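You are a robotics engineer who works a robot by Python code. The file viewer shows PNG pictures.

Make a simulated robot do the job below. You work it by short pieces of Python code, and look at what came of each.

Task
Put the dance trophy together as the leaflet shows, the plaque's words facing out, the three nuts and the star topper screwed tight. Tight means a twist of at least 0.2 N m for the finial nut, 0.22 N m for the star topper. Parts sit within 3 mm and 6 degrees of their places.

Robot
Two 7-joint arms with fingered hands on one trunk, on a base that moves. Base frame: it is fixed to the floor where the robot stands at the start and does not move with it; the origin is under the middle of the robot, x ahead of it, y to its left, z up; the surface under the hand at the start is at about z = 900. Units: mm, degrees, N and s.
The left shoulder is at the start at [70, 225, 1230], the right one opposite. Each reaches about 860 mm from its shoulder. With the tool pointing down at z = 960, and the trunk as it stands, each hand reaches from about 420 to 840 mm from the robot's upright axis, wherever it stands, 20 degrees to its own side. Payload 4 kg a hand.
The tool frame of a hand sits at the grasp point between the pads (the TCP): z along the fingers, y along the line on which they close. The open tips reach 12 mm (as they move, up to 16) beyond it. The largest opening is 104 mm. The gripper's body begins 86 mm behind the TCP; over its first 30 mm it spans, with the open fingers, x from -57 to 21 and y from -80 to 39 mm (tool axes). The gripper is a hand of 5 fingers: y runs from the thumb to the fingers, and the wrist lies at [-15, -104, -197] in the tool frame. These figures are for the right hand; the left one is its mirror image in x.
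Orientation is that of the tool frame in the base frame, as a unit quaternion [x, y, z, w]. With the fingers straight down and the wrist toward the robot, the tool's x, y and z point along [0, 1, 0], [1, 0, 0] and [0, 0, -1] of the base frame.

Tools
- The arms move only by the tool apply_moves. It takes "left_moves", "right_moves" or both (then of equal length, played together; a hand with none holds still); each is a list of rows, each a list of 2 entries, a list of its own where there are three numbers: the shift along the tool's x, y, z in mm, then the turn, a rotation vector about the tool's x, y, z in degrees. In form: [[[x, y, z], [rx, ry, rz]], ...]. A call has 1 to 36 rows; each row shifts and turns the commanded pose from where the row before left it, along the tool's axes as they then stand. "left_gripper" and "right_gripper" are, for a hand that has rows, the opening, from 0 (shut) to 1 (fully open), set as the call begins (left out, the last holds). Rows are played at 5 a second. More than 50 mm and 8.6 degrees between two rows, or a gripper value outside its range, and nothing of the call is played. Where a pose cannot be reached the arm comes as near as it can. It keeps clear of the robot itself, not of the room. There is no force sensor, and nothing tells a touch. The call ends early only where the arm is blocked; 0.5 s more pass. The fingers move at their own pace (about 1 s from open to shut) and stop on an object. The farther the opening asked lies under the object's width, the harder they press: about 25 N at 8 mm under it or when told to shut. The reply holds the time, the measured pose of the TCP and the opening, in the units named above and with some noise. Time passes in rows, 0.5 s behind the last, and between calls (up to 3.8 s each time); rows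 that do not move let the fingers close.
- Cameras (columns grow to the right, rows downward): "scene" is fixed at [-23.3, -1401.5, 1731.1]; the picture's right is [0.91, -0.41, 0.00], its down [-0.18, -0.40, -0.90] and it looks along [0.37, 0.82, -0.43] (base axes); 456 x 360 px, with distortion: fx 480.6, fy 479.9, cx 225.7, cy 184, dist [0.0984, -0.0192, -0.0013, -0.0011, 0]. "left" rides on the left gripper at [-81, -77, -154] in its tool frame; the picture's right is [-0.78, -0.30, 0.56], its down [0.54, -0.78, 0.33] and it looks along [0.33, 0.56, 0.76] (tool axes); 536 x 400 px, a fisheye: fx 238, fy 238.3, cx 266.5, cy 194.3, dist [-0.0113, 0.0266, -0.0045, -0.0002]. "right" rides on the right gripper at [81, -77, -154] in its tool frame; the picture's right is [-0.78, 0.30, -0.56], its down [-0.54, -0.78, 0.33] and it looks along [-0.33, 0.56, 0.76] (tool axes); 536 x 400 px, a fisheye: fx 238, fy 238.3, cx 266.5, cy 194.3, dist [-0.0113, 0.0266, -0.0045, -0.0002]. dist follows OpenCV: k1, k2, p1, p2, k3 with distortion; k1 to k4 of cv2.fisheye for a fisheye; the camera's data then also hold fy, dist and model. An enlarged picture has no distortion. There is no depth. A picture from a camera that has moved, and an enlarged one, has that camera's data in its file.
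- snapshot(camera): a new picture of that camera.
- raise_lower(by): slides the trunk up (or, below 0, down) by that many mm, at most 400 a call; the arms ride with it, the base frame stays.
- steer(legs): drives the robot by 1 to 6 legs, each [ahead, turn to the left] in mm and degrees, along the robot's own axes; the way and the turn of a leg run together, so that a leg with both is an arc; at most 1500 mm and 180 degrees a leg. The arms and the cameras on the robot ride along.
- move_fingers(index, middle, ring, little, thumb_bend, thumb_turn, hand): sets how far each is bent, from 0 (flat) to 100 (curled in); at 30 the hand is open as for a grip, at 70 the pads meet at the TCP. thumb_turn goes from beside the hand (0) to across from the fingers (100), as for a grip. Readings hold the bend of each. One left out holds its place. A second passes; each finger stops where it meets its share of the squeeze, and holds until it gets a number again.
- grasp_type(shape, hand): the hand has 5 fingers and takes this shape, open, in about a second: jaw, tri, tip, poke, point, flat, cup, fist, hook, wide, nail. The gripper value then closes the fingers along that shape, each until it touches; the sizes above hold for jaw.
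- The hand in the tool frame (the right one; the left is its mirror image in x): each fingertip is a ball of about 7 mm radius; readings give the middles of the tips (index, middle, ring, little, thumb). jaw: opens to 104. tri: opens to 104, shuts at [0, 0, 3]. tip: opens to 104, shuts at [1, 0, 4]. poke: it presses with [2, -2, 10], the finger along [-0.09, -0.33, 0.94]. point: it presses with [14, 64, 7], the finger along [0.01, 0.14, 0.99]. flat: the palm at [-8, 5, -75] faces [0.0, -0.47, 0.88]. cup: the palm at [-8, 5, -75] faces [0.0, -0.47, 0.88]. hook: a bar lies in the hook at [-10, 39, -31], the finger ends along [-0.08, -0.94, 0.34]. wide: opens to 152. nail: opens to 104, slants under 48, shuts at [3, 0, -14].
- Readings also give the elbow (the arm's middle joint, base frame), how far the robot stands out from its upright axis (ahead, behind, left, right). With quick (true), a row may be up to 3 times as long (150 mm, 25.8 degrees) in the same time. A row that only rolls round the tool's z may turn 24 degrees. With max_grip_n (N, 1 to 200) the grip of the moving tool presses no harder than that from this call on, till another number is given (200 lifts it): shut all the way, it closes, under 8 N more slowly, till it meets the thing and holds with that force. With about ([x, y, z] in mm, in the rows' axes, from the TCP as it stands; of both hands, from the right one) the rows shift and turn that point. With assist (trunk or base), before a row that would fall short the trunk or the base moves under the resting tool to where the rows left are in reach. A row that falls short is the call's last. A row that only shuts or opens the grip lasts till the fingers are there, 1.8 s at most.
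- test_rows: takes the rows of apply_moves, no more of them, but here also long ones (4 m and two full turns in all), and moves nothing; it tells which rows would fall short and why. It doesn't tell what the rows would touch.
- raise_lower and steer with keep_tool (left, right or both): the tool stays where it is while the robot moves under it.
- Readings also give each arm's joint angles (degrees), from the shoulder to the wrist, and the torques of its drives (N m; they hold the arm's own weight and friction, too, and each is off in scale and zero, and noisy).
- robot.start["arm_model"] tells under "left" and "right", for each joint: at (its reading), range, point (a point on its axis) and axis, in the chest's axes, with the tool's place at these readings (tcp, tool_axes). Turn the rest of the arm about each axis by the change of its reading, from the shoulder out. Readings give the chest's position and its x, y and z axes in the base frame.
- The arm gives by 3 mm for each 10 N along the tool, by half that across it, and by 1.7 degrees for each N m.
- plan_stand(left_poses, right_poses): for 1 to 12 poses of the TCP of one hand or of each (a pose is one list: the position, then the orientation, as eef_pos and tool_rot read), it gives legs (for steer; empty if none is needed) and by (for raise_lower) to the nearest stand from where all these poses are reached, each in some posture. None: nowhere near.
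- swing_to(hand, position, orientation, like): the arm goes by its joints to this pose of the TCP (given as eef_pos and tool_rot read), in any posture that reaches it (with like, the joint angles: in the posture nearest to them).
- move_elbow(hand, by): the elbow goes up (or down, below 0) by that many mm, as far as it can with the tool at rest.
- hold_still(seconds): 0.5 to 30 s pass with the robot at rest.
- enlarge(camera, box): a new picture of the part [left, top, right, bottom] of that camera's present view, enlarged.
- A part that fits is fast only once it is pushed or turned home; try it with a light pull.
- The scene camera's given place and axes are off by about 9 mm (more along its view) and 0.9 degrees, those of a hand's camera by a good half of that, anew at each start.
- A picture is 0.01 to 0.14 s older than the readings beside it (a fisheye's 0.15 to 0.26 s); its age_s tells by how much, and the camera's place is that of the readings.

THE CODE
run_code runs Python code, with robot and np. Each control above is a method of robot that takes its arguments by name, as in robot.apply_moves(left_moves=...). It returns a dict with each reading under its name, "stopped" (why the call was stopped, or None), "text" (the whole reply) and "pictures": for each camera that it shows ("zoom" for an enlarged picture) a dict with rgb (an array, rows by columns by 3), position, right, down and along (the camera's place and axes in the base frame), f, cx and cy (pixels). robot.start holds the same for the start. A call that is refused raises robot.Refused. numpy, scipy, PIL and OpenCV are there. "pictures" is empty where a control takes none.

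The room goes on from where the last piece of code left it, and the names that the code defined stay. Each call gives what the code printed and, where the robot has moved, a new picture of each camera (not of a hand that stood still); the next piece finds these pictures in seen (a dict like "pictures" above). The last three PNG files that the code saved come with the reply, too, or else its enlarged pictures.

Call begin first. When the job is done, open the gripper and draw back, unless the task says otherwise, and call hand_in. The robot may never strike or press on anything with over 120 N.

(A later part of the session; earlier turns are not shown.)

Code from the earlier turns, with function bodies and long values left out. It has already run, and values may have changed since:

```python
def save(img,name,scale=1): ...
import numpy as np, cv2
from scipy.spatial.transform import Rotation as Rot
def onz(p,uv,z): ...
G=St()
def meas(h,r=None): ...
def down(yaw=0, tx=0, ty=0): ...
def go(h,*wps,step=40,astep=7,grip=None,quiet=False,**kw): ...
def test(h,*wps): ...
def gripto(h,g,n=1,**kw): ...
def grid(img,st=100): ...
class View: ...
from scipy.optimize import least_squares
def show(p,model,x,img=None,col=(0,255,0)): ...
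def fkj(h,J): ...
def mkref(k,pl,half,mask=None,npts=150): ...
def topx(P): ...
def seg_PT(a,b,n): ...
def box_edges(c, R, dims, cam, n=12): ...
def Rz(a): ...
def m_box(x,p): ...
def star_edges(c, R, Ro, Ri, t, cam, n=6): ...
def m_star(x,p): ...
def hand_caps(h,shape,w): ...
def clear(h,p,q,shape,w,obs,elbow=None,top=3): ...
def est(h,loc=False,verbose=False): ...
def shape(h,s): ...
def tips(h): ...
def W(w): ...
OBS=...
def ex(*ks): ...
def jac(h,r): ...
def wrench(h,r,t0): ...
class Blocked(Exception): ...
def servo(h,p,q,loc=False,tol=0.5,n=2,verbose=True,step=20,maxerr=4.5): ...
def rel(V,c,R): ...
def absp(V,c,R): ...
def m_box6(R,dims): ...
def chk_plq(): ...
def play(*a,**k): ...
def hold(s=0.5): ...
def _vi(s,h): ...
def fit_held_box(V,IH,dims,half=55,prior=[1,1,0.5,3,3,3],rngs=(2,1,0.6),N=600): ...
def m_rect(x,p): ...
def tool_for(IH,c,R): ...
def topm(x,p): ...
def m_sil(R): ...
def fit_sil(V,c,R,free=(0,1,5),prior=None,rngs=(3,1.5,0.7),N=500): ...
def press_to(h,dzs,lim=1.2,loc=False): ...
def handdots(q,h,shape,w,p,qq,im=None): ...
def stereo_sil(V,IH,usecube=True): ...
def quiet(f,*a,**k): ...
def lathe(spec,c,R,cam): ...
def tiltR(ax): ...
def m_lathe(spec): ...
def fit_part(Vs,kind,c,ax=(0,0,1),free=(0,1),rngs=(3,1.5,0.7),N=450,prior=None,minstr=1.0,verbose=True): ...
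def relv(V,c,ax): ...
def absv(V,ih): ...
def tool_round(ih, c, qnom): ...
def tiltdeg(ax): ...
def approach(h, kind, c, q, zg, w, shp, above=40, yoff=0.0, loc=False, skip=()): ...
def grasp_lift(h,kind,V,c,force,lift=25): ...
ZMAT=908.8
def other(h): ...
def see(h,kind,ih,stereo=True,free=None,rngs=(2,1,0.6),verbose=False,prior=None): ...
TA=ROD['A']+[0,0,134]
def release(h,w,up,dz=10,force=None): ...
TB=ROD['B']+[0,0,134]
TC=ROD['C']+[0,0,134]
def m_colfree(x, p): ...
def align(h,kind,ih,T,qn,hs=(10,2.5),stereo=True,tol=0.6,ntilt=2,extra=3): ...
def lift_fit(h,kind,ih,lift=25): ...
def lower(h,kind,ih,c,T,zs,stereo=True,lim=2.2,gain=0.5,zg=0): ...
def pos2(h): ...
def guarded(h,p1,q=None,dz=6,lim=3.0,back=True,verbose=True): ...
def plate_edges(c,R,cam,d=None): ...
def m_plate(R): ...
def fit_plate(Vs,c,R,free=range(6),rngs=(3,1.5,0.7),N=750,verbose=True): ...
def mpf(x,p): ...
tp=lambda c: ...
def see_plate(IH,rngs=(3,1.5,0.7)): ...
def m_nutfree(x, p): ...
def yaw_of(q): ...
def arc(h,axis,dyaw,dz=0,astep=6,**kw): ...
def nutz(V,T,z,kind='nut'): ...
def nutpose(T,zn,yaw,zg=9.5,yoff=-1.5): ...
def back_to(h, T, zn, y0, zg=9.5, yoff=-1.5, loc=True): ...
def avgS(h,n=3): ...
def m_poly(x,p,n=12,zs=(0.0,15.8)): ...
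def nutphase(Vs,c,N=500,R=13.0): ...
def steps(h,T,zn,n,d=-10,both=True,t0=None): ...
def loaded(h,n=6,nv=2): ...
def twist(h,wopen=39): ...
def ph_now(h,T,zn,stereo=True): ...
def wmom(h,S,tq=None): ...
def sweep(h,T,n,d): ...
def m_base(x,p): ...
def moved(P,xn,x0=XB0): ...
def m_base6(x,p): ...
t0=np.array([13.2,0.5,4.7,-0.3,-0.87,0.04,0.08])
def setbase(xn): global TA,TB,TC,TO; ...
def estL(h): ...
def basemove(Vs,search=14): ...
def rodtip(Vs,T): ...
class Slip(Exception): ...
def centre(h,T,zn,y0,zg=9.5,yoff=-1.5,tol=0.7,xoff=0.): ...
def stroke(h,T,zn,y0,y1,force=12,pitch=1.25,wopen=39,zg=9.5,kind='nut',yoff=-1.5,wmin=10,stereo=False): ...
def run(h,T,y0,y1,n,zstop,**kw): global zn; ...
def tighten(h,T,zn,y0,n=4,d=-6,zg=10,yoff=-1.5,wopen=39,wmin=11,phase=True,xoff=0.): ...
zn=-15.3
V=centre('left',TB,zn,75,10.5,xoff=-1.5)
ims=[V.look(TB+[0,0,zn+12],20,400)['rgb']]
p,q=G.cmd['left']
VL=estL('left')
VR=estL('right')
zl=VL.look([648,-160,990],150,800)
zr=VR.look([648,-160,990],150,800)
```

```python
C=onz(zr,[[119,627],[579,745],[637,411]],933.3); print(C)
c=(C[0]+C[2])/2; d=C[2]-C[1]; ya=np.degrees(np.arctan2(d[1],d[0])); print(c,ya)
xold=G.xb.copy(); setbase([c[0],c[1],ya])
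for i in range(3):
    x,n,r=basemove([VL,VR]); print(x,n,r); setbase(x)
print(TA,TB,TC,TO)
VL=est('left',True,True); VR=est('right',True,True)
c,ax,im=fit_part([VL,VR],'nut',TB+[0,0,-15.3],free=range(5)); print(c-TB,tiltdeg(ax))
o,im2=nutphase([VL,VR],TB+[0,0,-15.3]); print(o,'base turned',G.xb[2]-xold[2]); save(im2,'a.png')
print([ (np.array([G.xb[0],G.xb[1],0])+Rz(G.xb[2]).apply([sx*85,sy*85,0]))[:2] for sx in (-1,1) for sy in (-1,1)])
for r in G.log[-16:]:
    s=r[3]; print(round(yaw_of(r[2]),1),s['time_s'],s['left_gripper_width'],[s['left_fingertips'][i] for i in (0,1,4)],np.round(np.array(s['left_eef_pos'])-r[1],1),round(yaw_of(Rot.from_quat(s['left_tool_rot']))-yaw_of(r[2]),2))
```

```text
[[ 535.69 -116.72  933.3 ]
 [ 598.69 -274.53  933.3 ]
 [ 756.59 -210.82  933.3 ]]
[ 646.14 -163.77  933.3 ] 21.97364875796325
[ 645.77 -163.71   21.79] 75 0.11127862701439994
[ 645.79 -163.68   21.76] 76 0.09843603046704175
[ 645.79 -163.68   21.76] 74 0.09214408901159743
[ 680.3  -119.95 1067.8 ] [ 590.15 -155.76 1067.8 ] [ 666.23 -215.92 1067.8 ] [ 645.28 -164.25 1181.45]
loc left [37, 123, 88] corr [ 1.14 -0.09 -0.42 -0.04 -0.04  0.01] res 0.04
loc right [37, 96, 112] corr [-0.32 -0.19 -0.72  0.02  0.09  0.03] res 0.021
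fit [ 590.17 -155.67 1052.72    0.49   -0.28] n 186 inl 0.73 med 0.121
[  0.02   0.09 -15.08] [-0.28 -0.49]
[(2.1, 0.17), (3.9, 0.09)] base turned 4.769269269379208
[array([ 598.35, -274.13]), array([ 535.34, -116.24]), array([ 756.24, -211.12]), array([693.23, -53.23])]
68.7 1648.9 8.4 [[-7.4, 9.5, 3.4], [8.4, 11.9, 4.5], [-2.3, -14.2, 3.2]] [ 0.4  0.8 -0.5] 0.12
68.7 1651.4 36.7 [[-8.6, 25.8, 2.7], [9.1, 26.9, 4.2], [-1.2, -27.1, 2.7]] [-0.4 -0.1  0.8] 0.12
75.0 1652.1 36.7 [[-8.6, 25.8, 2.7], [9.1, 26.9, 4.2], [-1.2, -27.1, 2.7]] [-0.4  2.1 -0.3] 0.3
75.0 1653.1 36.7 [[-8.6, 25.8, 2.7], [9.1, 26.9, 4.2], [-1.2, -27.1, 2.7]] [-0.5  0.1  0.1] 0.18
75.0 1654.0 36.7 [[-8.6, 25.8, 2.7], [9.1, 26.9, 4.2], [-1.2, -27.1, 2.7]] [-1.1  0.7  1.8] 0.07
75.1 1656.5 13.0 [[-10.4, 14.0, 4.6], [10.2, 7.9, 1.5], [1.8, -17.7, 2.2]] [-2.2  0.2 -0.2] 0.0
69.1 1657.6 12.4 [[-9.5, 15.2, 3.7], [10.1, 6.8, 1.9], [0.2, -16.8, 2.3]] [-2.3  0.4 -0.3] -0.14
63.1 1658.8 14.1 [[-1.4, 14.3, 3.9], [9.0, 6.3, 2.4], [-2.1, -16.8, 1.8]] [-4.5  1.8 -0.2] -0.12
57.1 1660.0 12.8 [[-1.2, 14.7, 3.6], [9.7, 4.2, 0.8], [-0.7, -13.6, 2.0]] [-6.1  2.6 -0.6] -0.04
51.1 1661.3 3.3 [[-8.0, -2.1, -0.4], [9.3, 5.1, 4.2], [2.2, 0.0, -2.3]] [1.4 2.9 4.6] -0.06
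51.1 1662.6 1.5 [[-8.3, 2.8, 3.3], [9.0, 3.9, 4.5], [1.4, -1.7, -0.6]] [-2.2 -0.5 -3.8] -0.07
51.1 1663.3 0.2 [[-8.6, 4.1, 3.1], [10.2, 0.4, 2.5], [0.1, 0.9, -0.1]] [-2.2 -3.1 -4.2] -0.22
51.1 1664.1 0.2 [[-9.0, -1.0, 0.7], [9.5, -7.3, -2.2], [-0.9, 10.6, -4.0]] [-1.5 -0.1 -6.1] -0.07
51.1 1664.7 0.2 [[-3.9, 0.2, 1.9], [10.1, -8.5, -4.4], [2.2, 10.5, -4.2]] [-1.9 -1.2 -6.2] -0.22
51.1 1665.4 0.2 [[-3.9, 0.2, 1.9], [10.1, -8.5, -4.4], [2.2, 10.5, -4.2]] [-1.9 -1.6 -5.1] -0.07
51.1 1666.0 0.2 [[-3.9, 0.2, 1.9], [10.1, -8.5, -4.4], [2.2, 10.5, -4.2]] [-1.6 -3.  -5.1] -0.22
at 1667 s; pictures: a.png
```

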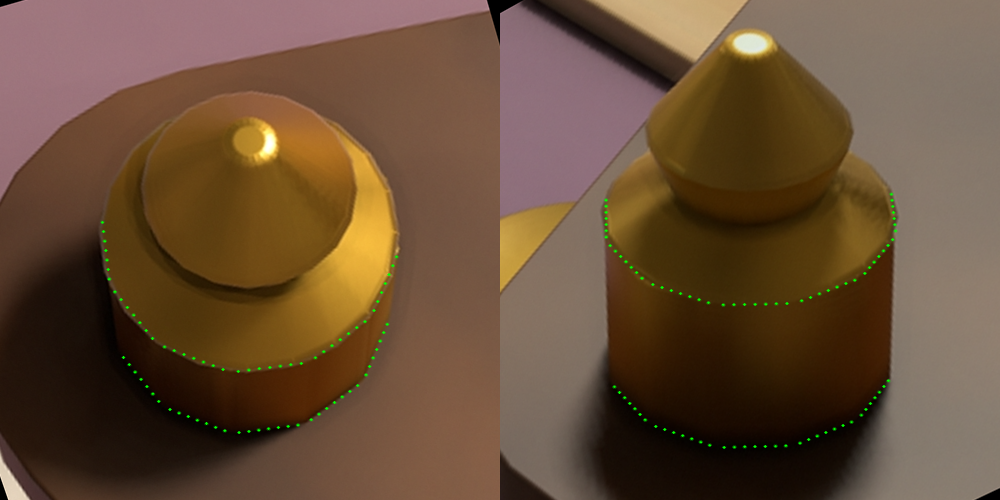

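```python
idx=[i for i,r in enumerate(G.log) if r[0]=='left' and 1264.5<r[3]['time_s']<1274.5]
A=[];Bq=[]
for i in idx:
    h,p,q,s=G.log[i]; pm,qm=meas('left',s); w=wrench('left',s,t0); a=(qm*q.inv()).as_rotvec(degrees=True)
    print(s['time_s'],w,pm-p,a); A.append(w); Bq.append(np.r_[pm-p,a])
A=np.array(A); Bq=np.array(Bq)
for k in range(6):
    s=np.polyfit(A[:,k],Bq[:,k],1); print(k,s,np.corrcoef(A[:,k],Bq[:,k])[0,1])
import dis
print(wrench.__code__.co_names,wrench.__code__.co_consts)
```

```text
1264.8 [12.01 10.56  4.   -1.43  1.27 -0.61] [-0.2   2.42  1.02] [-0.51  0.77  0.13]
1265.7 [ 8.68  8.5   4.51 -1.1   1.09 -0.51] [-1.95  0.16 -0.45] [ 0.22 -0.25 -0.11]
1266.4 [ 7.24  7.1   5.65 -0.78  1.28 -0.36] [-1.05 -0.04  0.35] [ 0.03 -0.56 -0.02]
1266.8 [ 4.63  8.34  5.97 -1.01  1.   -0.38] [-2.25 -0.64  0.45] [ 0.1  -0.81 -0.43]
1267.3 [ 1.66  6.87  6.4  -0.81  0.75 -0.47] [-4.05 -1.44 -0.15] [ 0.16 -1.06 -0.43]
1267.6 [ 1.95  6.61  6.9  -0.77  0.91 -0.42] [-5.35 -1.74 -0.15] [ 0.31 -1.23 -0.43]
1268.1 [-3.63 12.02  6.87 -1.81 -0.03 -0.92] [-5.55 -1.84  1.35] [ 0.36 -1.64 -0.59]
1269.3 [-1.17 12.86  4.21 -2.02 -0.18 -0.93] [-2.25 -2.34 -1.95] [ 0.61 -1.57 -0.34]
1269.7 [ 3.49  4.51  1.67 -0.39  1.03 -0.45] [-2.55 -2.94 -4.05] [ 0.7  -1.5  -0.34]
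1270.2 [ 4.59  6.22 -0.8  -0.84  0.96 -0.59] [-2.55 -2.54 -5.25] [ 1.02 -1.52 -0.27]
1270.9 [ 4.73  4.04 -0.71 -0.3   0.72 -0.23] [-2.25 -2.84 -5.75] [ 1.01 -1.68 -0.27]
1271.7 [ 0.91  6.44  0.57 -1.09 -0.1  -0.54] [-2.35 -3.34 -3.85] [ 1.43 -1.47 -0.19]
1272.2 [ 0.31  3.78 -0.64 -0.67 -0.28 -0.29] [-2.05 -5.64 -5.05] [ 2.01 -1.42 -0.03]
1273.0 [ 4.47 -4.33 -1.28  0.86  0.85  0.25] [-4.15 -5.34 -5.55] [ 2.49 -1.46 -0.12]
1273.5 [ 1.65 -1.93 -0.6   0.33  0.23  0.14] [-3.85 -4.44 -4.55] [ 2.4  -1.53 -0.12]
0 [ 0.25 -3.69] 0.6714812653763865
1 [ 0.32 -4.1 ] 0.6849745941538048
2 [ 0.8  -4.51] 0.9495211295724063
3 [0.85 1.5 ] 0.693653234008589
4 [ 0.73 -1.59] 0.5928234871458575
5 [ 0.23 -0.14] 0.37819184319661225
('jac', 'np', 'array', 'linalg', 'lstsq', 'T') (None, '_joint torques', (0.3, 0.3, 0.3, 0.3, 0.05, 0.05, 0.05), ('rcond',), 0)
at 1667 s; pictures: none, as the robot has not moved
```

```python
WC={}
for h in ['left','right']:
    L=[r[3] for r in G.log if r[0]==h]; X=[]
    for a,b in zip(L[:-1],L[1:]):
        J=np.array(b[h+'_joint angles']); dJ=J-np.array(a[h+'_joint angles']); x,R,A,P=fkj(h,J)
        X.append((A[4:7],R,dJ[4:7],np.array(b[h+'_joint torques'])[4:7],b['time_s'],b[h+'_gripper_width']))
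    As=np.array([x[0] for x in X]); Rs=np.array([x[1] for x in X]); dJ=np.array([x[2] for x in X]); tq=np.array([x[3] for x in X]); ts=np.array([x[4] for x in X]); ws=np.array([x[5] for x in X])
    sel=(ws>30)&(np.abs(dJ).max(1)>0.8)&~((ts>1250)&(ts<1276))
    def model(x,sel):
        M=np.cross(Rs[sel]@x[:3],[0,0,1.]); g=np.einsum('nij,nj->ni',As[sel],M)
        return np.r_[1,x[3:5]]*g+x[5:8]+x[8:11]*np.tanh(dJ[sel]/0.7)
    o=least_squares(lambda x:(model(x,sel)-tq[sel]).ravel(),np.r_[0,0.8,1,1,1,0,0,0,0,0,0],loss='cauchy',f_scale=0.05)
    r=model(o.x,sel)-tq[sel]; cov=np.linalg.inv(o.jac.T@o.jac)*0.05**2
    print(h,sel.sum(),'x',o.x,'\n  sd',np.sqrt(np.diag(cov)),'res',np.median(np.abs(r),0)*1.48)
    WC[h]=o.x
```

```text
left 294 x [-0.07  1.02  1.16  0.55  0.28  0.06 -0.02  0.06  0.06  0.03 -0.01] 
  sd [0.01 0.02 0.05 0.02 0.3  0.01 0.01 0.01 0.01 0.01 0.01] res [0.1  0.07 0.07]
right 42 x [ 0.09  0.64  0.74  1.06  0.38 -0.   -0.14  0.05  0.05  0.04 -0.01] 
  sd [0.04 0.05 0.09 0.07 0.65 0.04 0.03 0.03 0.02 0.02 0.01] res [0.06 0.07 0.05]
at 1667 s; pictures: none, as the robot has not moved
```

```python
def Fside(h,S,t0=None):
    m,Mt,cd=wmom(h,S); return m,Mt
for r in G.log:
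    s=r[3]
    if r[0]=='left' and (1118<s['time_s']<1230 or 1604<s['time_s']<1662):
        m,Mt=Fside('left',s); w=s['left_gripper_width']
        print('%.1f yaw %.0f w %.1f m %.2f'%(s['time_s'],yaw_of(r[2]),w,m),Mt,'lag %.2f'%(yaw_of(Rot.from_quat(s['left_tool_rot']))-yaw_of(r[2])), '' if w>30 else [s['left_fingertips'][i][:2] for i in (0,1,4)])
```

```text
m -0.06 [-0.3  -0.15 -0.  ] lag 0.12 [[-9.4, 13.5], [8.5, 11.9], [-0.4, -20.1]]
1120.2 yaw -15 w 16.4 m -0.10 [-0.42 -0.35  0.05] lag 0.11 [[-9.2, 12.8], [8.5, 11.9], [-0.4, -19.4]]
1122.0 yaw -25 w 16.2 m 0.03 [-0.53 -0.12  0.05] lag -0.26 [[-9.2, 12.8], [9.3, 10.9], [-1.5, -20.2]]
1123.8 yaw -35 w 15.5 m -0.02 [-0.02 -0.3   0.14] lag -0.33 [[-10.1, 13.3], [8.1, 12.4], [0.1, -19.2]]
1125.4 yaw -45 w 15.5 m 0.06 [-0.43 -0.1   0.08] lag -0.07 [[-10.1, 13.3], [8.1, 12.4], [0.1, -19.2]]
1127.2 yaw -55 w 15.5 m 0.18 [-0.21 -0.26  0.3 ] lag -0.19 [[-10.1, 13.3], [8.1, 12.4], [0.1, -19.2]]
1129.0 yaw -65 w 15.5 m -0.04 [-0.44 -0.44  0.16] lag -0.03 [[-10.0, 13.3], [8.1, 12.4], [-2.3, -18.6]]
1130.7 yaw -75 w 15.3 m 0.16 [-0.39 -0.7   0.49] lag -0.04 [[-9.5, 12.7], [8.1, 12.4], [-0.2, -18.9]]
1133.5 yaw -85 w 14.9 m 0.27 [-0.56 -0.64  0.55] lag -0.17 [[-9.0, 13.3], [8.1, 12.4], [1.4, -19.6]]
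1135.2 yaw -95 w 15.6 m 0.31 [-0.77 -0.56  0.54] lag 0.20 [[-8.4, 14.1], [8.4, 10.9], [-1.7, -19.0]]
1137.7 yaw -95 w 39.5 m -0.04 [-0.99 -0.32  0.05] lag 0.09 
1140.7 yaw -5 w 39.6 m -0.04 [-0.8   0.01 -0.11] lag 0.06 
1141.8 yaw -5 w 39.6 m -0.07 [-1.03 -0.01 -0.14] lag -0.11 
1143.0 yaw -5 w 39.6 m 0.10 [-0.93 -0.    0.03] lag -0.19 
1149.0 yaw -5 w 15.3 m -0.10 [-1.39  0.17 -0.29] lag -0.07 [[-9.3, 11.4], [9.6, 13.2], [1.2, -18.2]]
1150.7 yaw -10 w 14.3 m 0.09 [-1.7   0.43 -0.27] lag 0.55 [[-8.4, 11.8], [11.2, 11.6], [0.4, -17.4]]
1152.2 yaw -15 w 14.3 m 0.16 [-1.33  0.42 -0.16] lag 0.17 [[-8.4, 11.8], [11.0, 12.0], [-1.1, -18.6]]
1153.8 yaw -20 w 13.8 m 0.24 [-1.37  0.5  -0.13] lag 0.33 [[-8.4, 11.8], [9.8, 12.8], [0.0, -18.4]]
1155.3 yaw -25 w 13.7 m 0.28 [-1.3   0.82 -0.24] lag 0.62 [[-8.4, 11.8], [9.8, 12.8], [1.6, -18.1]]
1157.0 yaw -30 w 13.6 m 0.20 [-1.49  0.92 -0.4 ] lag 0.53 [[-8.4, 11.8], [9.8, 12.8], [1.6, -18.1]]
1158.5 yaw -35 w 13.6 m 0.32 [-1.16  0.95 -0.26] lag 0.81 [[-8.4, 11.8], [9.8, 12.8], [1.6, -18.1]]
1160.2 yaw -40 w 13.6 m 0.15 [-1.09  0.67 -0.28] lag 0.53 [[-8.4, 11.8], [9.8, 12.8], [1.6, -18.1]]
1161.6 yaw -45 w 13.6 m 0.25 [-1.    1.02 -0.35] lag 0.66 [[-8.9, 12.7], [9.8, 12.8], [1.6, -18.1]]
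1167.6 yaw -45 w 39.6 m -0.09 [-0.59  0.05 -0.16] lag 0.15 
1171.8 yaw -15 w 39.7 m -0.03 [-0.98  0.13 -0.18] lag 0.62 
1172.8 yaw -15 w 39.7 m -0.01 [-0.88  0.04 -0.09] lag -0.21 
1173.7 yaw -15 w 39.7 m -0.08 [-0.99  0.11 -0.21] lag -0.21 
1176.9 yaw -15 w 13.9 m 0.09 [-0.8   0.25 -0.1 ] lag -0.00 [[-10.5, 10.9], [9.8, 12.4], [-0.3, -19.8]]
1178.6 yaw -20 w 14.4 m 0.02 [-0.56  0.19 -0.11] lag 0.16 [[-9.1, 12.1], [9.6, 12.0], [-1.5, -19.7]]
1180.1 yaw -25 w 13.8 m 0.03 [-0.76  0.39 -0.23] lag 0.55 [[-6.3, 12.3], [10.1, 10.9], [0.4, -19.8]]
1181.7 yaw -30 w 12.9 m -0.05 [-0.41 -0.25  0.05] lag 0.72 [[-8.0, 12.2], [8.7, 10.0], [0.7, -19.6]]
1183.3 yaw -35 w 11.7 m -0.01 [-0.77 -0.66  0.27] lag 0.49 [[-13.0, 9.9], [8.7, 10.8], [-1.5, -19.3]]
1184.8 yaw -40 w 11.5 m -0.03 [-0.86 -0.39  0.1 ] lag 0.62 [[-12.1, 9.8], [9.0, 11.2], [-2.0, -18.9]]
1186.5 yaw -45 w 11.5 m -0.07 [-0.3  -0.63  0.24] lag 0.38 [[-10.3, 10.0], [9.0, 11.2], [-2.8, -18.5]]
1192.3 yaw -45 w 40.2 m 0.05 [-0.56  0.06 -0.02] lag 0.38 
1196.6 yaw -15 w 40.2 m -0.00 [-0.72  0.08 -0.09] lag 0.46 
1197.7 yaw -15 w 40.2 m -0.01 [-0.78  0.03 -0.08] lag -0.37 
1198.9 yaw -15 w 40.2 m -0.16 [-1.07  0.06 -0.27] lag -0.27 
1201.7 yaw -15 w 12.8 m -0.05 [-1.1   0.46 -0.37] lag -0.07 [[-9.8, 11.0], [10.3, 11.6], [-0.8, -19.2]]
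1203.4 yaw -35 w 10.8 m 0.28 [-1.22  0.65 -0.15] lag 0.49 [[-12.3, 9.2], [9.4, 12.1], [-3.7, -19.4]]
1205.4 yaw -35 w 39.0 m -0.08 [-0.73  0.09 -0.18] lag 0.23 
1206.9 yaw -15 w 38.1 m -0.04 [-0.95  0.11 -0.17] lag 0.14 
1208.0 yaw -15 w 38.1 m 0.02 [-0.97 -0.   -0.05] lag 0.14 
1208.8 yaw -15 w 38.1 m -0.03 [-0.72  0.13 -0.15] lag 0.05 
1211.2 yaw -15 w 13.4 m -0.07 [-1.62  0.25 -0.32] lag 0.01 [[-9.0, 11.9], [8.4, 13.3], [-1.0, -17.9]]
1212.9 yaw -35 w 13.2 m 0.16 [-1.39  0.57 -0.24] lag -0.10 [[-8.3, 12.5], [10.7, 11.2], [-6.0, -16.9]]
1215.1 yaw -35 w 38.0 m -0.16 [-0.75  0.12 -0.28] lag -0.10 
1216.6 yaw -15 w 38.0 m 0.01 [-0.97  0.11 -0.12] lag 0.14 
1217.5 yaw -15 w 38.0 m -0.00 [-0.82  0.07 -0.1 ] lag -0.11 
1218.4 yaw -15 w 38.0 m 0.03 [-0.7   0.1  -0.07] lag 0.05 
1221.2 yaw -15 w 14.1 m -0.07 [-1.17  0.21 -0.27] lag 0.09 [[-8.8, 11.2], [9.6, 11.6], [1.1, -19.5]]
1223.1 yaw -35 w 13.0 m 0.21 [ 0.1  -0.2   0.32] lag 0.07 [[-7.7, 12.1], [8.7, 11.0], [-4.5, -18.8]]
1225.3 yaw -35 w 38.8 m -0.14 [-0.85  0.12 -0.27] lag -0.08 
1226.8 yaw -15 w 38.8 m -0.08 [-1.06  0.1  -0.21] lag 0.05 
1227.7 yaw -15 w 38.8 m -0.01 [-0.75  0.1  -0.12] lag -0.11 
1228.6 yaw -15 w 38.8 m -0.01 [-0.75  0.02 -0.08] lag -0.11 
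1229.8 yaw -8 w 38.8 m -0.02 [-1.01  0.07 -0.13] lag 0.05 
1604.5 yaw 75 w 37.1 m -0.21 [-0.54 -0.06 -0.22] lag -0.29 
1605.4 yaw 75 w 37.1 m -0.12 [-0.58 -0.09 -0.12] lag -0.06 
1606.4 yaw 75 w 37.1 m -0.16 [-0.6   0.02 -0.22] lag 0.41 
1609.0 yaw 75 w 14.0 m -0.03 [-0.52  0.01 -0.07] lag 0.15 [[-9.9, 10.3], [9.7, 13.2], [-0.7, -18.5]]
1610.2 yaw 69 w 14.6 m 0.11 [-0.64 -0.26  0.2 ] lag 0.12 [[-9.9, 10.3], [10.1, 11.8], [-2.2, -17.3]]
1611.3 yaw 63 w 14.2 m 0.05 [-0.09  1.02 -0.49] lag 0.03 [[-5.4, 12.0], [8.3, 12.9], [-0.4, -18.7]]
1612.4 yaw 57 w 12.8 m 0.15 [-0.4   0.56 -0.17] lag 0.36 [[-8.1, 10.3], [8.3, 12.9], [-1.8, -19.1]]
1613.6 yaw 51 w 12.5 m 0.14 [-0.45  1.15 -0.49] lag -0.02 [[-10.9, 10.6], [8.5, 14.0], [-0.2, -17.5]]
1615.8 yaw 51 w 39.8 m 0.02 [-0.73 -0.12  0.03] lag -0.27 
1617.5 yaw 75 w 39.8 m 0.01 [-0.67 -0.15  0.04] lag -0.17 
1618.6 yaw 75 w 39.8 m -0.09 [-0.47  0.   -0.13] lag 0.30 
1621.1 yaw 75 w 16.2 m -0.08 [-0.64 -0.27  0.02] lag -0.07 [[-8.5, 13.8], [9.0, 12.6], [0.5, -17.9]]
1622.3 yaw 69 w 15.9 m -0.00 [-0.86 -0.46  0.17] lag 0.24 [[-9.3, 13.4], [10.1, 11.9], [-0.7, -17.8]]
1623.5 yaw 63 w 14.0 m 0.09 [-1.24 -1.03  0.54] lag 0.04 [[-10.1, 13.1], [8.3, 12.3], [-2.7, -18.2]]
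1624.6 yaw 57 w 13.5 m 0.11 [-1.6  -1.15  0.59] lag 0.34 [[-10.1, 13.1], [10.8, 11.5], [-1.5, -16.5]]
1625.7 yaw 51 w 14.3 m 0.16 [-1.39 -0.82  0.48] lag 0.07 [[-8.5, 12.9], [10.8, 11.5], [-1.5, -16.5]]
1628.1 yaw 51 w 39.3 m -0.01 [-0.73 -0.19  0.03] lag -0.15 
1629.6 yaw 75 w 39.4 m 0.10 [-0.66 -0.12  0.12] lag -0.06 
1630.5 yaw 75 w 39.4 m -0.08 [-0.64  0.   -0.13] lag 0.41 
1631.6 yaw 75 w 39.4 m 0.06 [-0.66 -0.1   0.07] lag -0.17 
1634.2 yaw 75 w 14.2 m -0.00 [-0.64 -0.47  0.19] lag 0.07 [[-9.9, 13.5], [7.7, 13.2], [0.0, -17.9]]
1635.4 yaw 69 w 14.1 m -0.03 [-0.61 -0.43  0.15] lag 0.38 [[-9.9, 13.5], [8.3, 12.0], [-1.8, -18.0]]
1636.4 yaw 63 w 12.0 m 0.13 [-1.15 -1.71  0.94] lag 0.42 [[-10.9, 14.4], [8.1, 11.5], [-3.4, -18.0]]
1637.6 yaw 57 w 12.8 m 0.15 [-1.04 -1.09  0.63] lag 0.47 [[-9.9, 14.6], [8.7, 10.7], [-3.3, -18.4]]
1638.7 yaw 51 w 11.9 m 0.24 [-1.44 -1.48  0.9 ] lag 0.45 [[-9.9, 14.6], [7.8, 11.6], [-2.0, -18.1]]
1640.7 yaw 51 w 39.3 m -0.03 [-0.72 -0.13 -0.01] lag 0.24 
1642.4 yaw 75 w 39.0 m 0.03 [-0.56  0.04 -0.03] lag 0.30 
1643.5 yaw 75 w 39.3 m -0.16 [-0.5   0.03 -0.21] lag 0.18 
1644.4 yaw 75 w 39.3 m -0.11 [-0.72 -0.06 -0.13] lag -0.29 
1647.6 yaw 75 w 10.2 m 0.03 [-0.79 -0.26  0.11] lag 0.04 [[-9.1, 9.8], [8.6, 14.0], [-1.0, -14.7]]
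1648.9 yaw 69 w 8.4 m 0.11 [-0.3   0.63 -0.24] lag 0.12 [[-7.4, 9.5], [8.4, 11.9], [-2.3, -14.2]]
1651.4 yaw 69 w 36.7 m -0.03 [-0.65 -0.13 -0.01] lag 0.12 
1652.1 yaw 75 w 36.7 m -0.11 [-0.49 -0.09 -0.1 ] lag 0.30 
1653.1 yaw 75 w 36.7 m -0.03 [-0.59 -0.13 -0.  ] lag 0.18 
1654.0 yaw 75 w 36.7 m 0.03 [-0.61  0.02 -0.02] lag 0.07 
1656.5 yaw 75 w 13.0 m 0.03 [-1.09 -1.21  0.57] lag 0.00 [[-10.4, 14.0], [10.2, 7.9], [1.8, -17.7]]
1657.6 yaw 69 w 12.4 m 0.11 [-1.04 -1.49  0.81] lag -0.14 [[-9.5, 15.2], [10.1, 6.8], [0.2, -16.8]]
1658.8 yaw 63 w 14.1 m 0.05 [-1.46 -2.09  1.02] lag -0.12 [[-1.4, 14.3], [9.0, 6.3], [-2.1, -16.8]]
1660.0 yaw 57 w 12.8 m 0.22 [-2.24 -2.68  1.44] lag -0.04 [[-1.2, 14.7], [9.7, 4.2], [-0.7, -13.6]]
1661.3 yaw 51 w 3.3 m 0.00 [ 1.03  0.3  -0.08] lag -0.06 [[-8.0, -2.1], [9.3, 5.1], [2.2, 0.0]]
at 1667 s; pictures: none, as the robot has not moved
```

```python
G.cmd['left']=(VL.p,VL.q); p,q=G.cmd['left']
go('left',(p+[-40,30,30],q),([560,60,1150],down(20)),([600,330,1130],down(10)),step=35,grip=W(50))
OBS['nutA']=(TA[0],TA[1],13,1087); OBS['nutB']=(TB[0],TB[1],13,1087)
n2=np.array([493.6,62.8,ZMAT]); ob={k:OBS[k] for k in ['rimN','marble','pl','prod','cup']}
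for ya in range(50,121,10):
    q=down(ya); p=n2+[0,0,9.3]-q.apply([0,-1.5,3.5])
    print(ya,clear('right',p,q,'tri',40,ob,top=2),test('right',([470,-250,1150],down(45)),([480,-50,1130],down(ya)),(n2+[0,0,100],q),(p,q)).split('\n')[0])
print(G.S['chest position'])
```

```text
left t 1670.1 p [ 601.2  333.  1127.3] err [ 1.2  3.  -2.7] aerr [-0.34  0.13  0.14] w 48.8 J [118.6, 91.2, -111.6, 125.1, 63.5, -74.6, 57.0]
50 [(1.0, 'rimN', 14), (123.1, 'pl', 19)] every row is in reach
60 [(4.7, 'rimN', 14), (112.1, 'pl', 19)] every row is in reach
70 [(8.8, 'rimN', 14), (100.3, 'pl', 19)] every row is in reach
80 [(13.3, 'rimN', 14), (88.8, 'pl', 19)] every row is in reach
90 [(10.6, 'rimN', 2), (78.6, 'pl', 19)] every row is in reach
100 [(5.3, 'rimN', 2), (71.1, 'pl', 19)] every row is in reach
110 [(0.5, 'rimN', 2), (67.0, 'pl', 19)] every row is in reach
120 [(-3.3, 'rimN', 2), (66.9, 'pl', 19)] every row is in reach
[80.8, -0.4, 1290.8]
at 1670 s; pictures: scene, left
```

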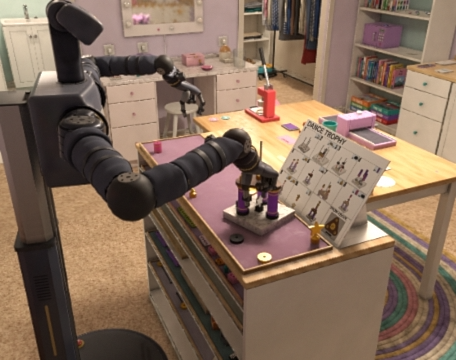

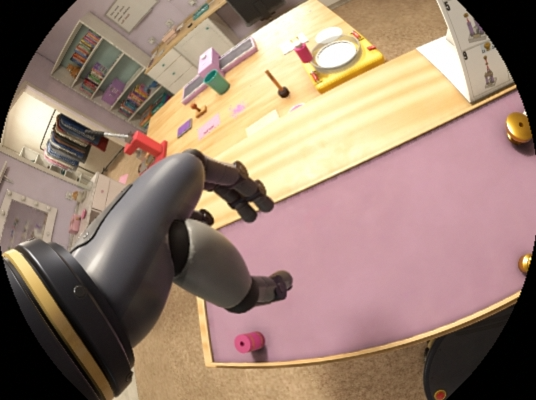

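```python
shape('right','tri'); V=est('right',True); G.cmd['right']=(V.p,V.q)
q=down(75)
go('right',([470,-280,1140],down(45)),([475,-80,1130],down(70)),(n2+[0,0,120],q),grip=W(40),step=35)
print(G.S['right_elbow'])
go('right',(n2+[0,0,60],q))
V,c=approach('right','nut',n2,q,9.3,40,'tri',above=48,yoff=-1.5)
print(c,G.S['right_elbow'])
```

```text
right t 1675.4 p [ 492.4   62.7 1026.1] err [-1.2 -0.1 -2.7] aerr [-0.23  0.03  0.18] w 38.4 J [79.2, 13.2, -90.7, 104.6, 74.3, -53.0, 7.8]
[418.6, -343.6, 1233.4]
right t 1676.4 p [493.6  62.4 966. ] err [ 0.  -0.4 -2.8] aerr [-0.23  0.03  0.18] w 38.4 J [72.9, 12.8, -94.5, 101.1, 68.6, -48.6, 5.8]
fit [494.75  61.56 908.8    0.     0.  ] n 94 inl 0.7 med 0.164
  lag,F [(0.8, -0.5), (0.6, -0.5)]
fit [493.58  62.25 908.8    0.     0.  ] n 94 inl 0.71 med 0.165
  lag,F [(0.8, 0.7), (1.0, 0.4), (0.9, 0.4), (1.5, 0.7), (1.8, 1.0), (0.8, -0.5), (1.0, 1.4)]
fit [493.47  61.53 908.8    0.     0.  ] n 88 inl 0.76 med 0.14
grasp point in tool [ 0.99 -0.8   3.33]
right w 38.4 tips [[8.3, 26.7, 3.8], [-9.1, 26.2, 4.1], [-25.5, -6.3, -54.4], [-36.6, -8.8, -60.8], [0.2, -28.3, 3.5]] bend [55.0, 55.0, 95.0, 96.0, 55.0, 100.0]
[493.47  61.53 908.8 ] [398.2, -338.4, 1175.3]
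at 1687 s; pictures: scene, right, a.png
```

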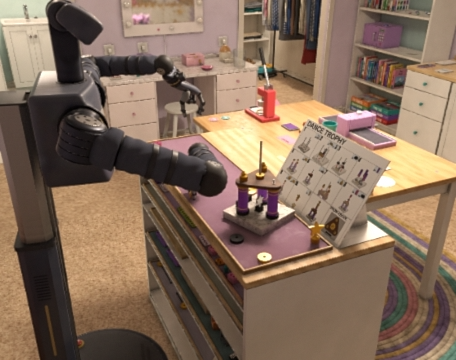

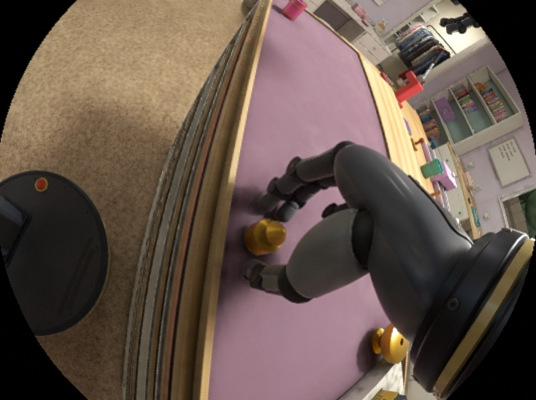

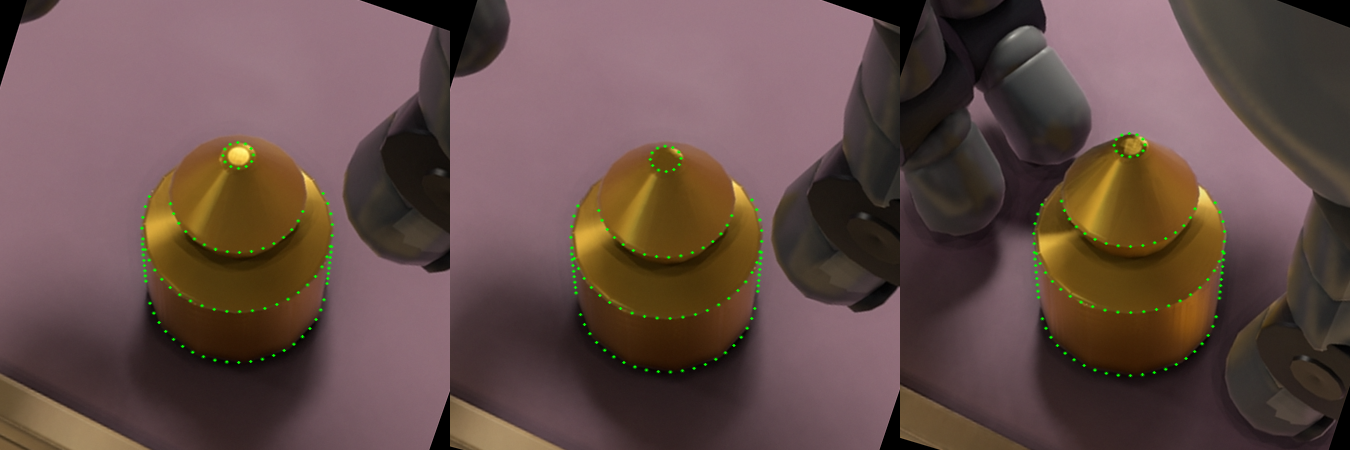

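```python
G.cmd['right']=(V.p,V.q); go('right',(V.p+V.q.apply([1.3,0,0]),V.q),quiet=True); V=View('right'); c,_,im=fit_part([V],'nut',c); print(V.q.inv().apply(c-V.p))
ih=grasp_lift('right','nut',V,c,9)
p,q=G.cmd['right']
go('right',(p+[0,0,70],q),step=20)
wp=[([480,30,1120],down(70)),([480,-150,1135],down(55)),([560,-290,1135],down(45)),(TC+[5,-15,60],down(45))]
print([clear('right',np.array(p_,float),q_,'tri',20,{k:OBS[k] for k in ['prod','nutB','pl']},top=1) for p_,q_ in wp])
go('right',*wp,step=30); tips('right')
go('left',([600,20,1130],down(-15)),step=35)
VL=est('left',True,True); VR=est('right',True,True)
t,im=rodtip([VL,VR],TC); print(t-TC); save(im,'b.png')
V,c,ax,im,Vs=see('right','nut',ih); ih=relv(V,c,ax); print(c-TC,tiltdeg(ax),ih); save(im,'a.png',1.3)
```

```text
fit [493.23  61.27 908.8    0.     0.  ] n 92 inl 0.74 med 0.164
[-0.41 -1.31 12.46]
right w 15.0 tips [[8.8, 13.8, 5.1], [-8.6, 14.7, 4.1], [-24.3, -5.8, -65.1], [-36.5, -7.1, -69.9], [0.0, -17.4, 2.3]] bend [63.0, 64.0, 100.0, 100.0, 63.0, 100.0]
right w 15.0 tips [[8.7, 15.7, 5.0], [-8.6, 14.7, 4.1], [-24.4, -4.0, -65.4], [-36.7, -5.1, -70.5], [0.0, -17.4, 2.3]] bend [63.0, 64.0, 100.0, 100.0, 63.0, 100.0]
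fit [494.44  63.7  932.69  -0.71  -3.05] n 94 inl 0.74 med 0.119
in hand [-1.32 -0.19 12.45] tilt [-3.05  0.71]
right t 1693.2 p [ 493.3   62.  1016.2] err [-0.08 -0.4  -0.23] aerr [-0.2  -0.05  0.02] w 15.0 J [77.9, 13.1, -91.4, 103.9, 73.3, -52.3, 7.3]
[[(169.5, 'pl', 14)], [(85.4, 'nutB', 5)], [(87.5, 'pl', 2)], [(42.2, 'prod', 0)]]
right t 1698.2 p [ 671.5 -232.6 1126.6] err [ 0.27 -1.68 -1.2 ] aerr [ 0.3   0.12 -0.18] w 15.1 J [86.4, 38.7, -78.4, 82.9, 93.8, -62.6, -12.7]
right w 15.1 tips [[9.8, 13.8, 4.4], [-8.6, 14.7, 4.1], [-24.4, -4.0, -65.4], [-36.7, -5.1, -70.5], [0.0, -17.4, 2.3]] bend [63.0, 64.0, 100.0, 100.0, 63.0, 100.0]
left t 1700.6 p [ 598.4   21.6 1130.4] err [-1.6  1.6  0.4] aerr [-0.16  0.02  0.21] w 48.8 J [112.2, 41.1, -108.6, 121.9, 64.9, -69.9, 82.8]
loc left [17, 111, 71] corr [ 0.67 -0.3   0.13  0.03  0.02  0.09] res 0.025
loc right [39, 71, 50] corr [ 0.89 -0.99  0.09 -0.01  0.05  0.04] res 0.037
fit [ 666.54 -215.94 1058.97    0.      0.  ] n 64 inl 0.94 med 0.104
[ 0.3  -0.01 -0.83]
[  7.15 -17.09  45.19] [0.   1.29] (array([-2.02,  0.5 , 13.53]), array([ 0.02,  0.02, -1.  ]))
at 1701 s; pictures: scene, right, left, b.png, a.png
```

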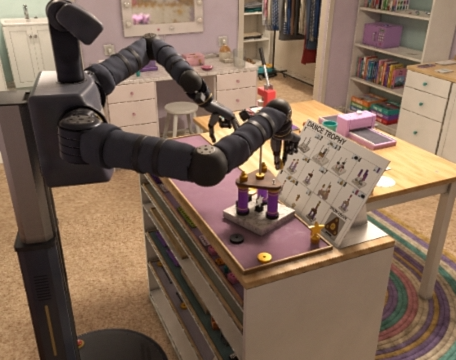

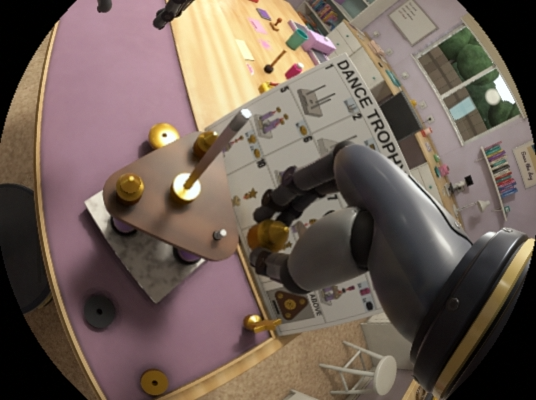

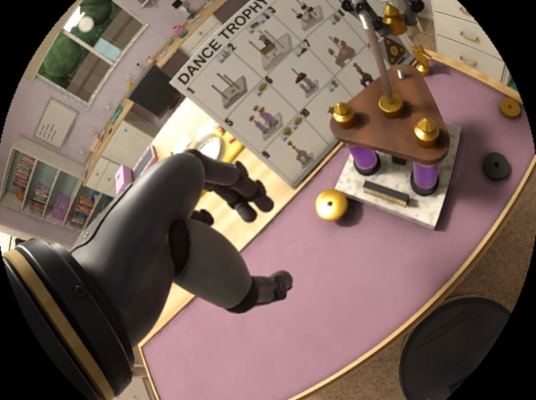

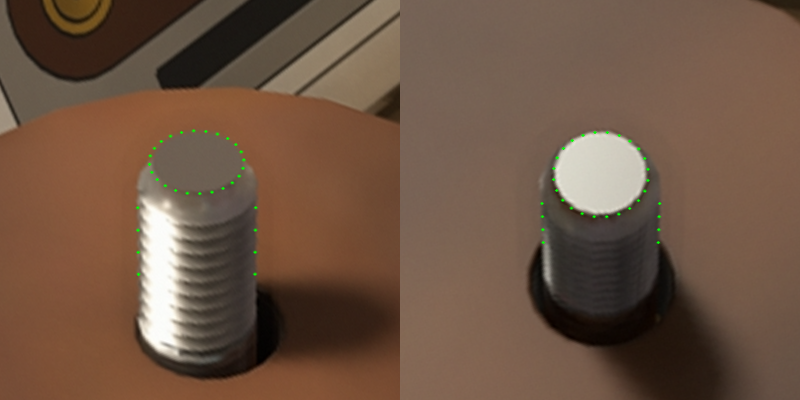

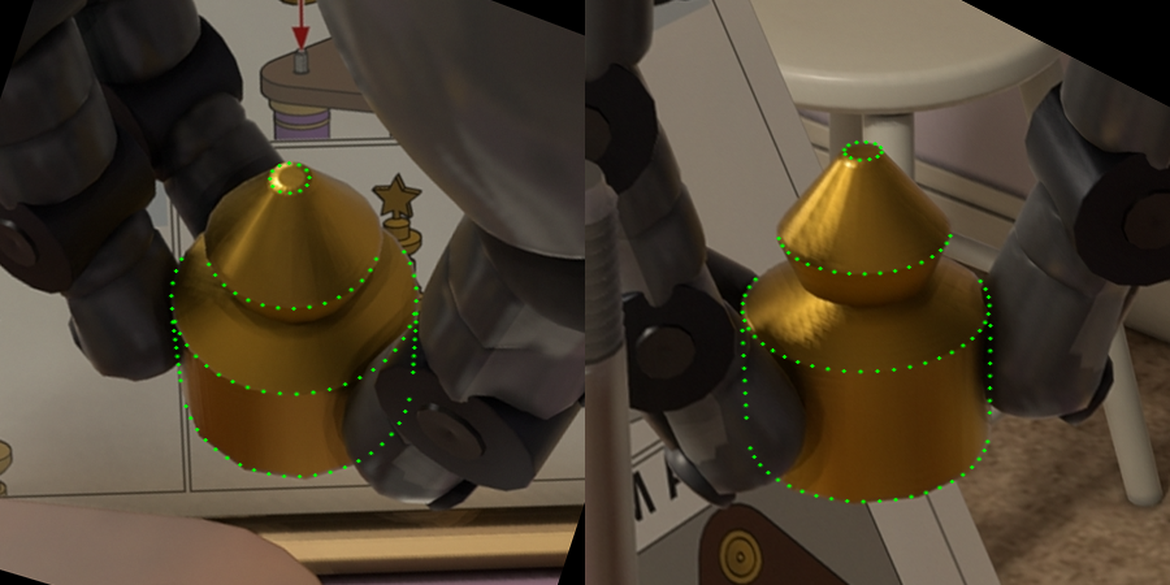

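```python
ih,c,ax=align('right','nut',ih,TC+[0.15,0,0],down(45),hs=(10,2,1.5))
assert np.linalg.norm((c-TC)[:2])<0.7
ih,c,ax,ok=lower('right','nut',ih,c,TC+[0.15,0,0],[-1.5],gain=0.6)
if ok: ih,c,ax,ok=lower('right','nut',ih,c,TC,[-4,-7,-9.5,-11.5],gain=0.0,lim=1.3)
print(ok)
```

```text
at [  7.07 -17.07  45.1 ] [0.02 0.92] ih [-2.04  0.57 13.61]
  at [-1.76  0.43 10.84] [-0.32  1.27] ih [-1.65  0.15 13.3 ]
  at [-0.34 -0.4   1.37] [0.96 0.03] ih [-1.55  0.02 13.6 ]
  at [-0.22 -0.43  1.34] [ 0.72 -0.16] ih [-1.6   0.14 13.68]
  z -1.5 part [ 0.43  0.49 -1.61] tilt [ 3.65 -0.48] lag -0.1 grip xy [0.72 0.86] slip [-0.05 -0.46 -0.08]
  z -4 part [ 0.9   0.3  -3.51] tilt [ 2.66 -0.55] lag 0.5 grip xy [0.6  0.16] slip [-0.13  0.3   0.21]
  z -7 part [ 0.76  0.41 -6.9 ] tilt [ 2.68 -0.94] lag 0.1 grip xy [0.61 0.02] slip [0.17 0.38 0.09]
  z -9.5 part [ 0.1   0.32 -9.45] tilt [ 3.22 -1.35] lag 0.0 grip xy [ 0.27 -0.09] slip [0.4  0.17 0.27]
  z -11.5 part [  0.56   0.19 -10.82] tilt [-0.27 -0.45] lag 0.7 grip xy [ 0.42 -0.08] slip [0.08 0.28 0.43]
True
at 1710 s; pictures: scene, right, a.png
```

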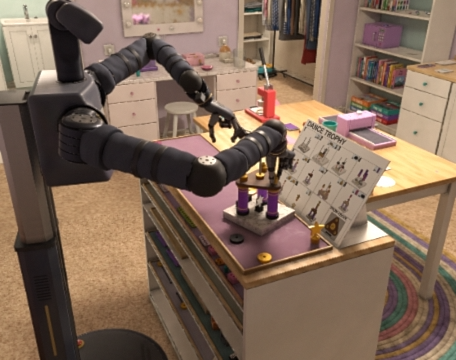

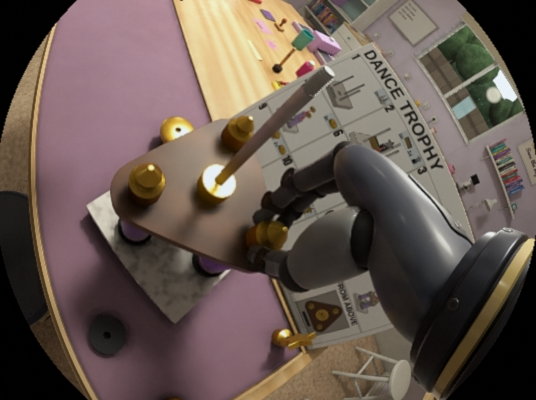

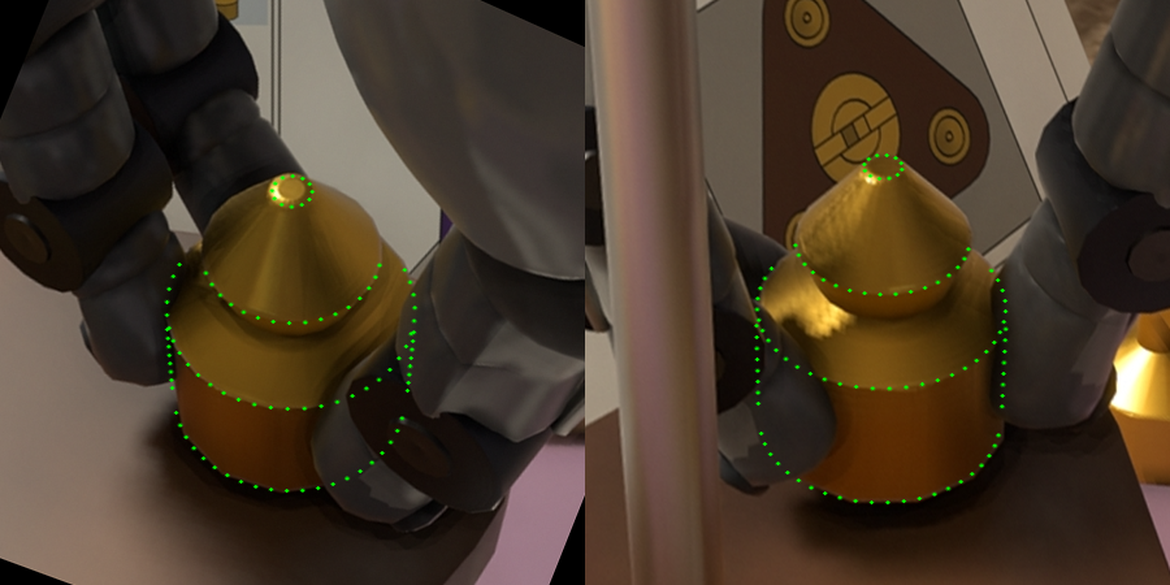

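```python
for ya in (60,55,-25,-30,-35):
    p,q=nutpose(TC,-15.3,ya,10); print(ya,clear('right',p,q,'tri',40,{k:OBS[k] for k in ['prod','pcol','leaf','leaf2','leaf3','nutA','nutB']},top=2))
gripto('right',W(40),4)
V=est('right',True); print(V.p-G.cmd['right'][0]); G.cmd['right']=(V.p,V.q)
TCn=TC+[0.3,0.1,0]; zn=-10.8; V=centre('right',TCn,zn,55)
print(test('right',*[nutpose(TCn,zn,y) for y in (30,0,-30)]).split('\n')[0])
run('right',TCn,55,-30,6,-14.9,stereo=True,force=10)
```

```text
60 [(13.7, 'pcol', 1), (19.5, 'prod', 0)]
55 [(16.7, 'pcol', 2), (22.4, 'prod', 0)]
-25 [(13.5, 'prod', 12), (16.6, 'pcol', 14)]
-30 [(10.6, 'prod', 12), (14.3, 'pcol', 14)]
-35 [(7.4, 'prod', 12), (12.1, 'pcol', 14)]
[-0.25  0.85 -0.04]
every row is in reach
stroke w 17.5 16.7 err [-0.18  0.59 -0.17] -0.27 z -10.97 dz -0.17 corr [ 0.66 -0.15 -0.23]
stroke w 16.9 17.0 err [-1.92 -1.78  0.16] -0.23 z -11.25 dz -0.28 corr [ 0.59 -0.28 -0.37]
stroke w 16.1 16.5 err [-0.31 -1.21  0.  ] -0.35 z -11.51 dz -0.26 corr [ 0.6  -0.6  -0.14]
stroke w 18.5 19.1 err [-0.28  2.47 -0.73] -0.18 z -11.61 dz -0.1 corr [ 0.78 -0.48 -0.1 ]
stroke w 16.3 17.2 err [-1.38 -0.86 -0.31] -0.01 z -12.02 dz -0.41 corr [ 0.27 -0.2   0.1 ]
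stroke w 17.2 15.8 err [-0.23 -0.16  0.18] 0.12 z -12.3 dz -0.28 corr [-0.14 -0.31  0.28]
(array([ 645.95, -163.67,   21.76]), 42, 0.09585349464350656) [ 645.79 -163.68   21.76] 05:03
at 1796 s; pictures: scene, right, a.png
```

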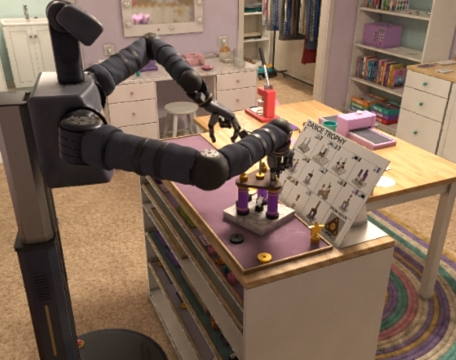

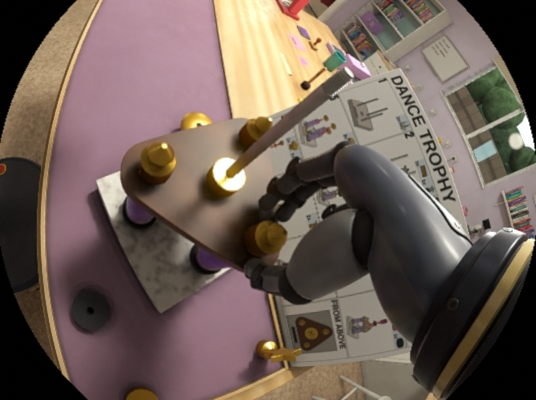

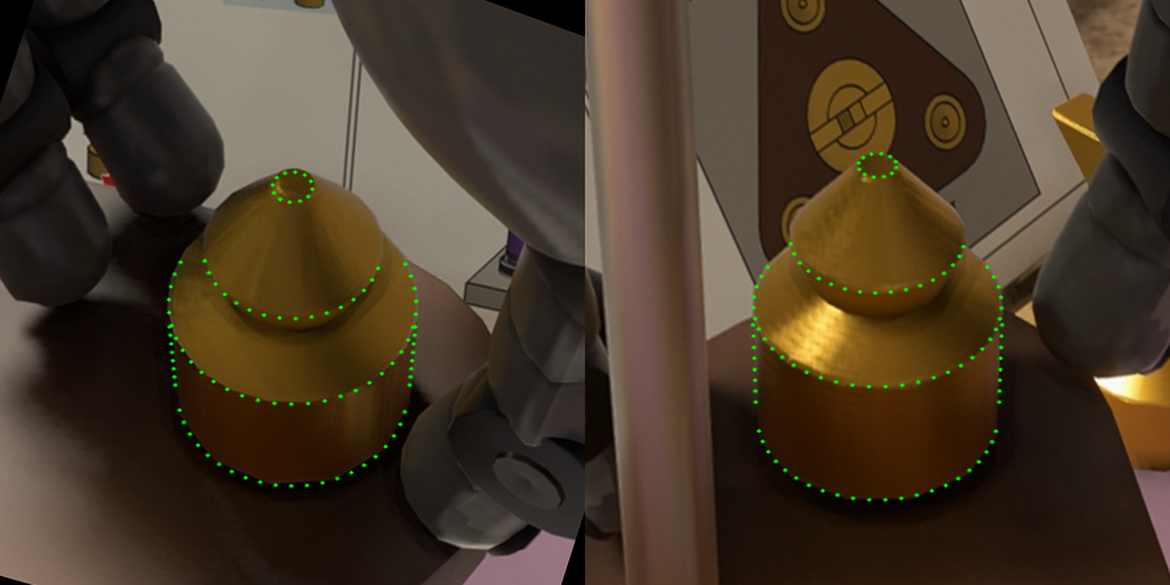

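```python
run('right',TCn,55,-30,10,-14.75,stereo=True,force=10)
```

```text
stroke w 16.2 16.7 err [-0.01  0.13  0.44] -0.17 z -12.49 dz -0.19 corr [ 0.49 -0.41 -0.22]
stroke w 17.8 17.1 err [-1.09  0.05 -0.85] -0.15 z -12.75 dz -0.26 corr [ 0.73 -0.57  0.51]
stroke w 16.8 16.3 err [-1.36 -0.8   0.06] -0.21 z -13.03 dz -0.28 corr [ 0.46 -0.18  0.3 ]
stroke w 17.0 17.6 err [-0.02  0.11 -0.2 ] -0.01 z -13.43 dz -0.4 corr [-0.28 -0.79 -0.16]
stroke w 16.9 16.5 err [-0.89  0.34 -0.34] -0.19 z -13.8 dz -0.37 corr [ 0.94 -0.41  0.76]
stroke w 16.6 16.4 err [0.18 0.   1.45] -0.3 z -14.07 dz -0.28 corr [ 0.42 -0.3   0.29]
stroke w 15.4 15.5 err [-1.08 -1.13 -0.07] -0.04 z -14.2 dz -0.13 corr [ 0.35 -0.4  -0.19]
stroke w 18.4 17.3 err [ 0.4  -1.55 -0.46] -0.28 z -14.42 dz -0.22 corr [ 0.69 -0.24 -0.37]
stroke w 17.6 15.8 err [ 1.26  0.75 -0.55] -0.23 z -14.83 dz -0.41 corr [ 0.83 -0.42 -0.52]
(array([ 645.91, -163.65,   21.79]), 41, 0.0885879118371804) [ 645.79 -163.68   21.76] 05:09
at 1915 s; pictures: scene, a.png
```

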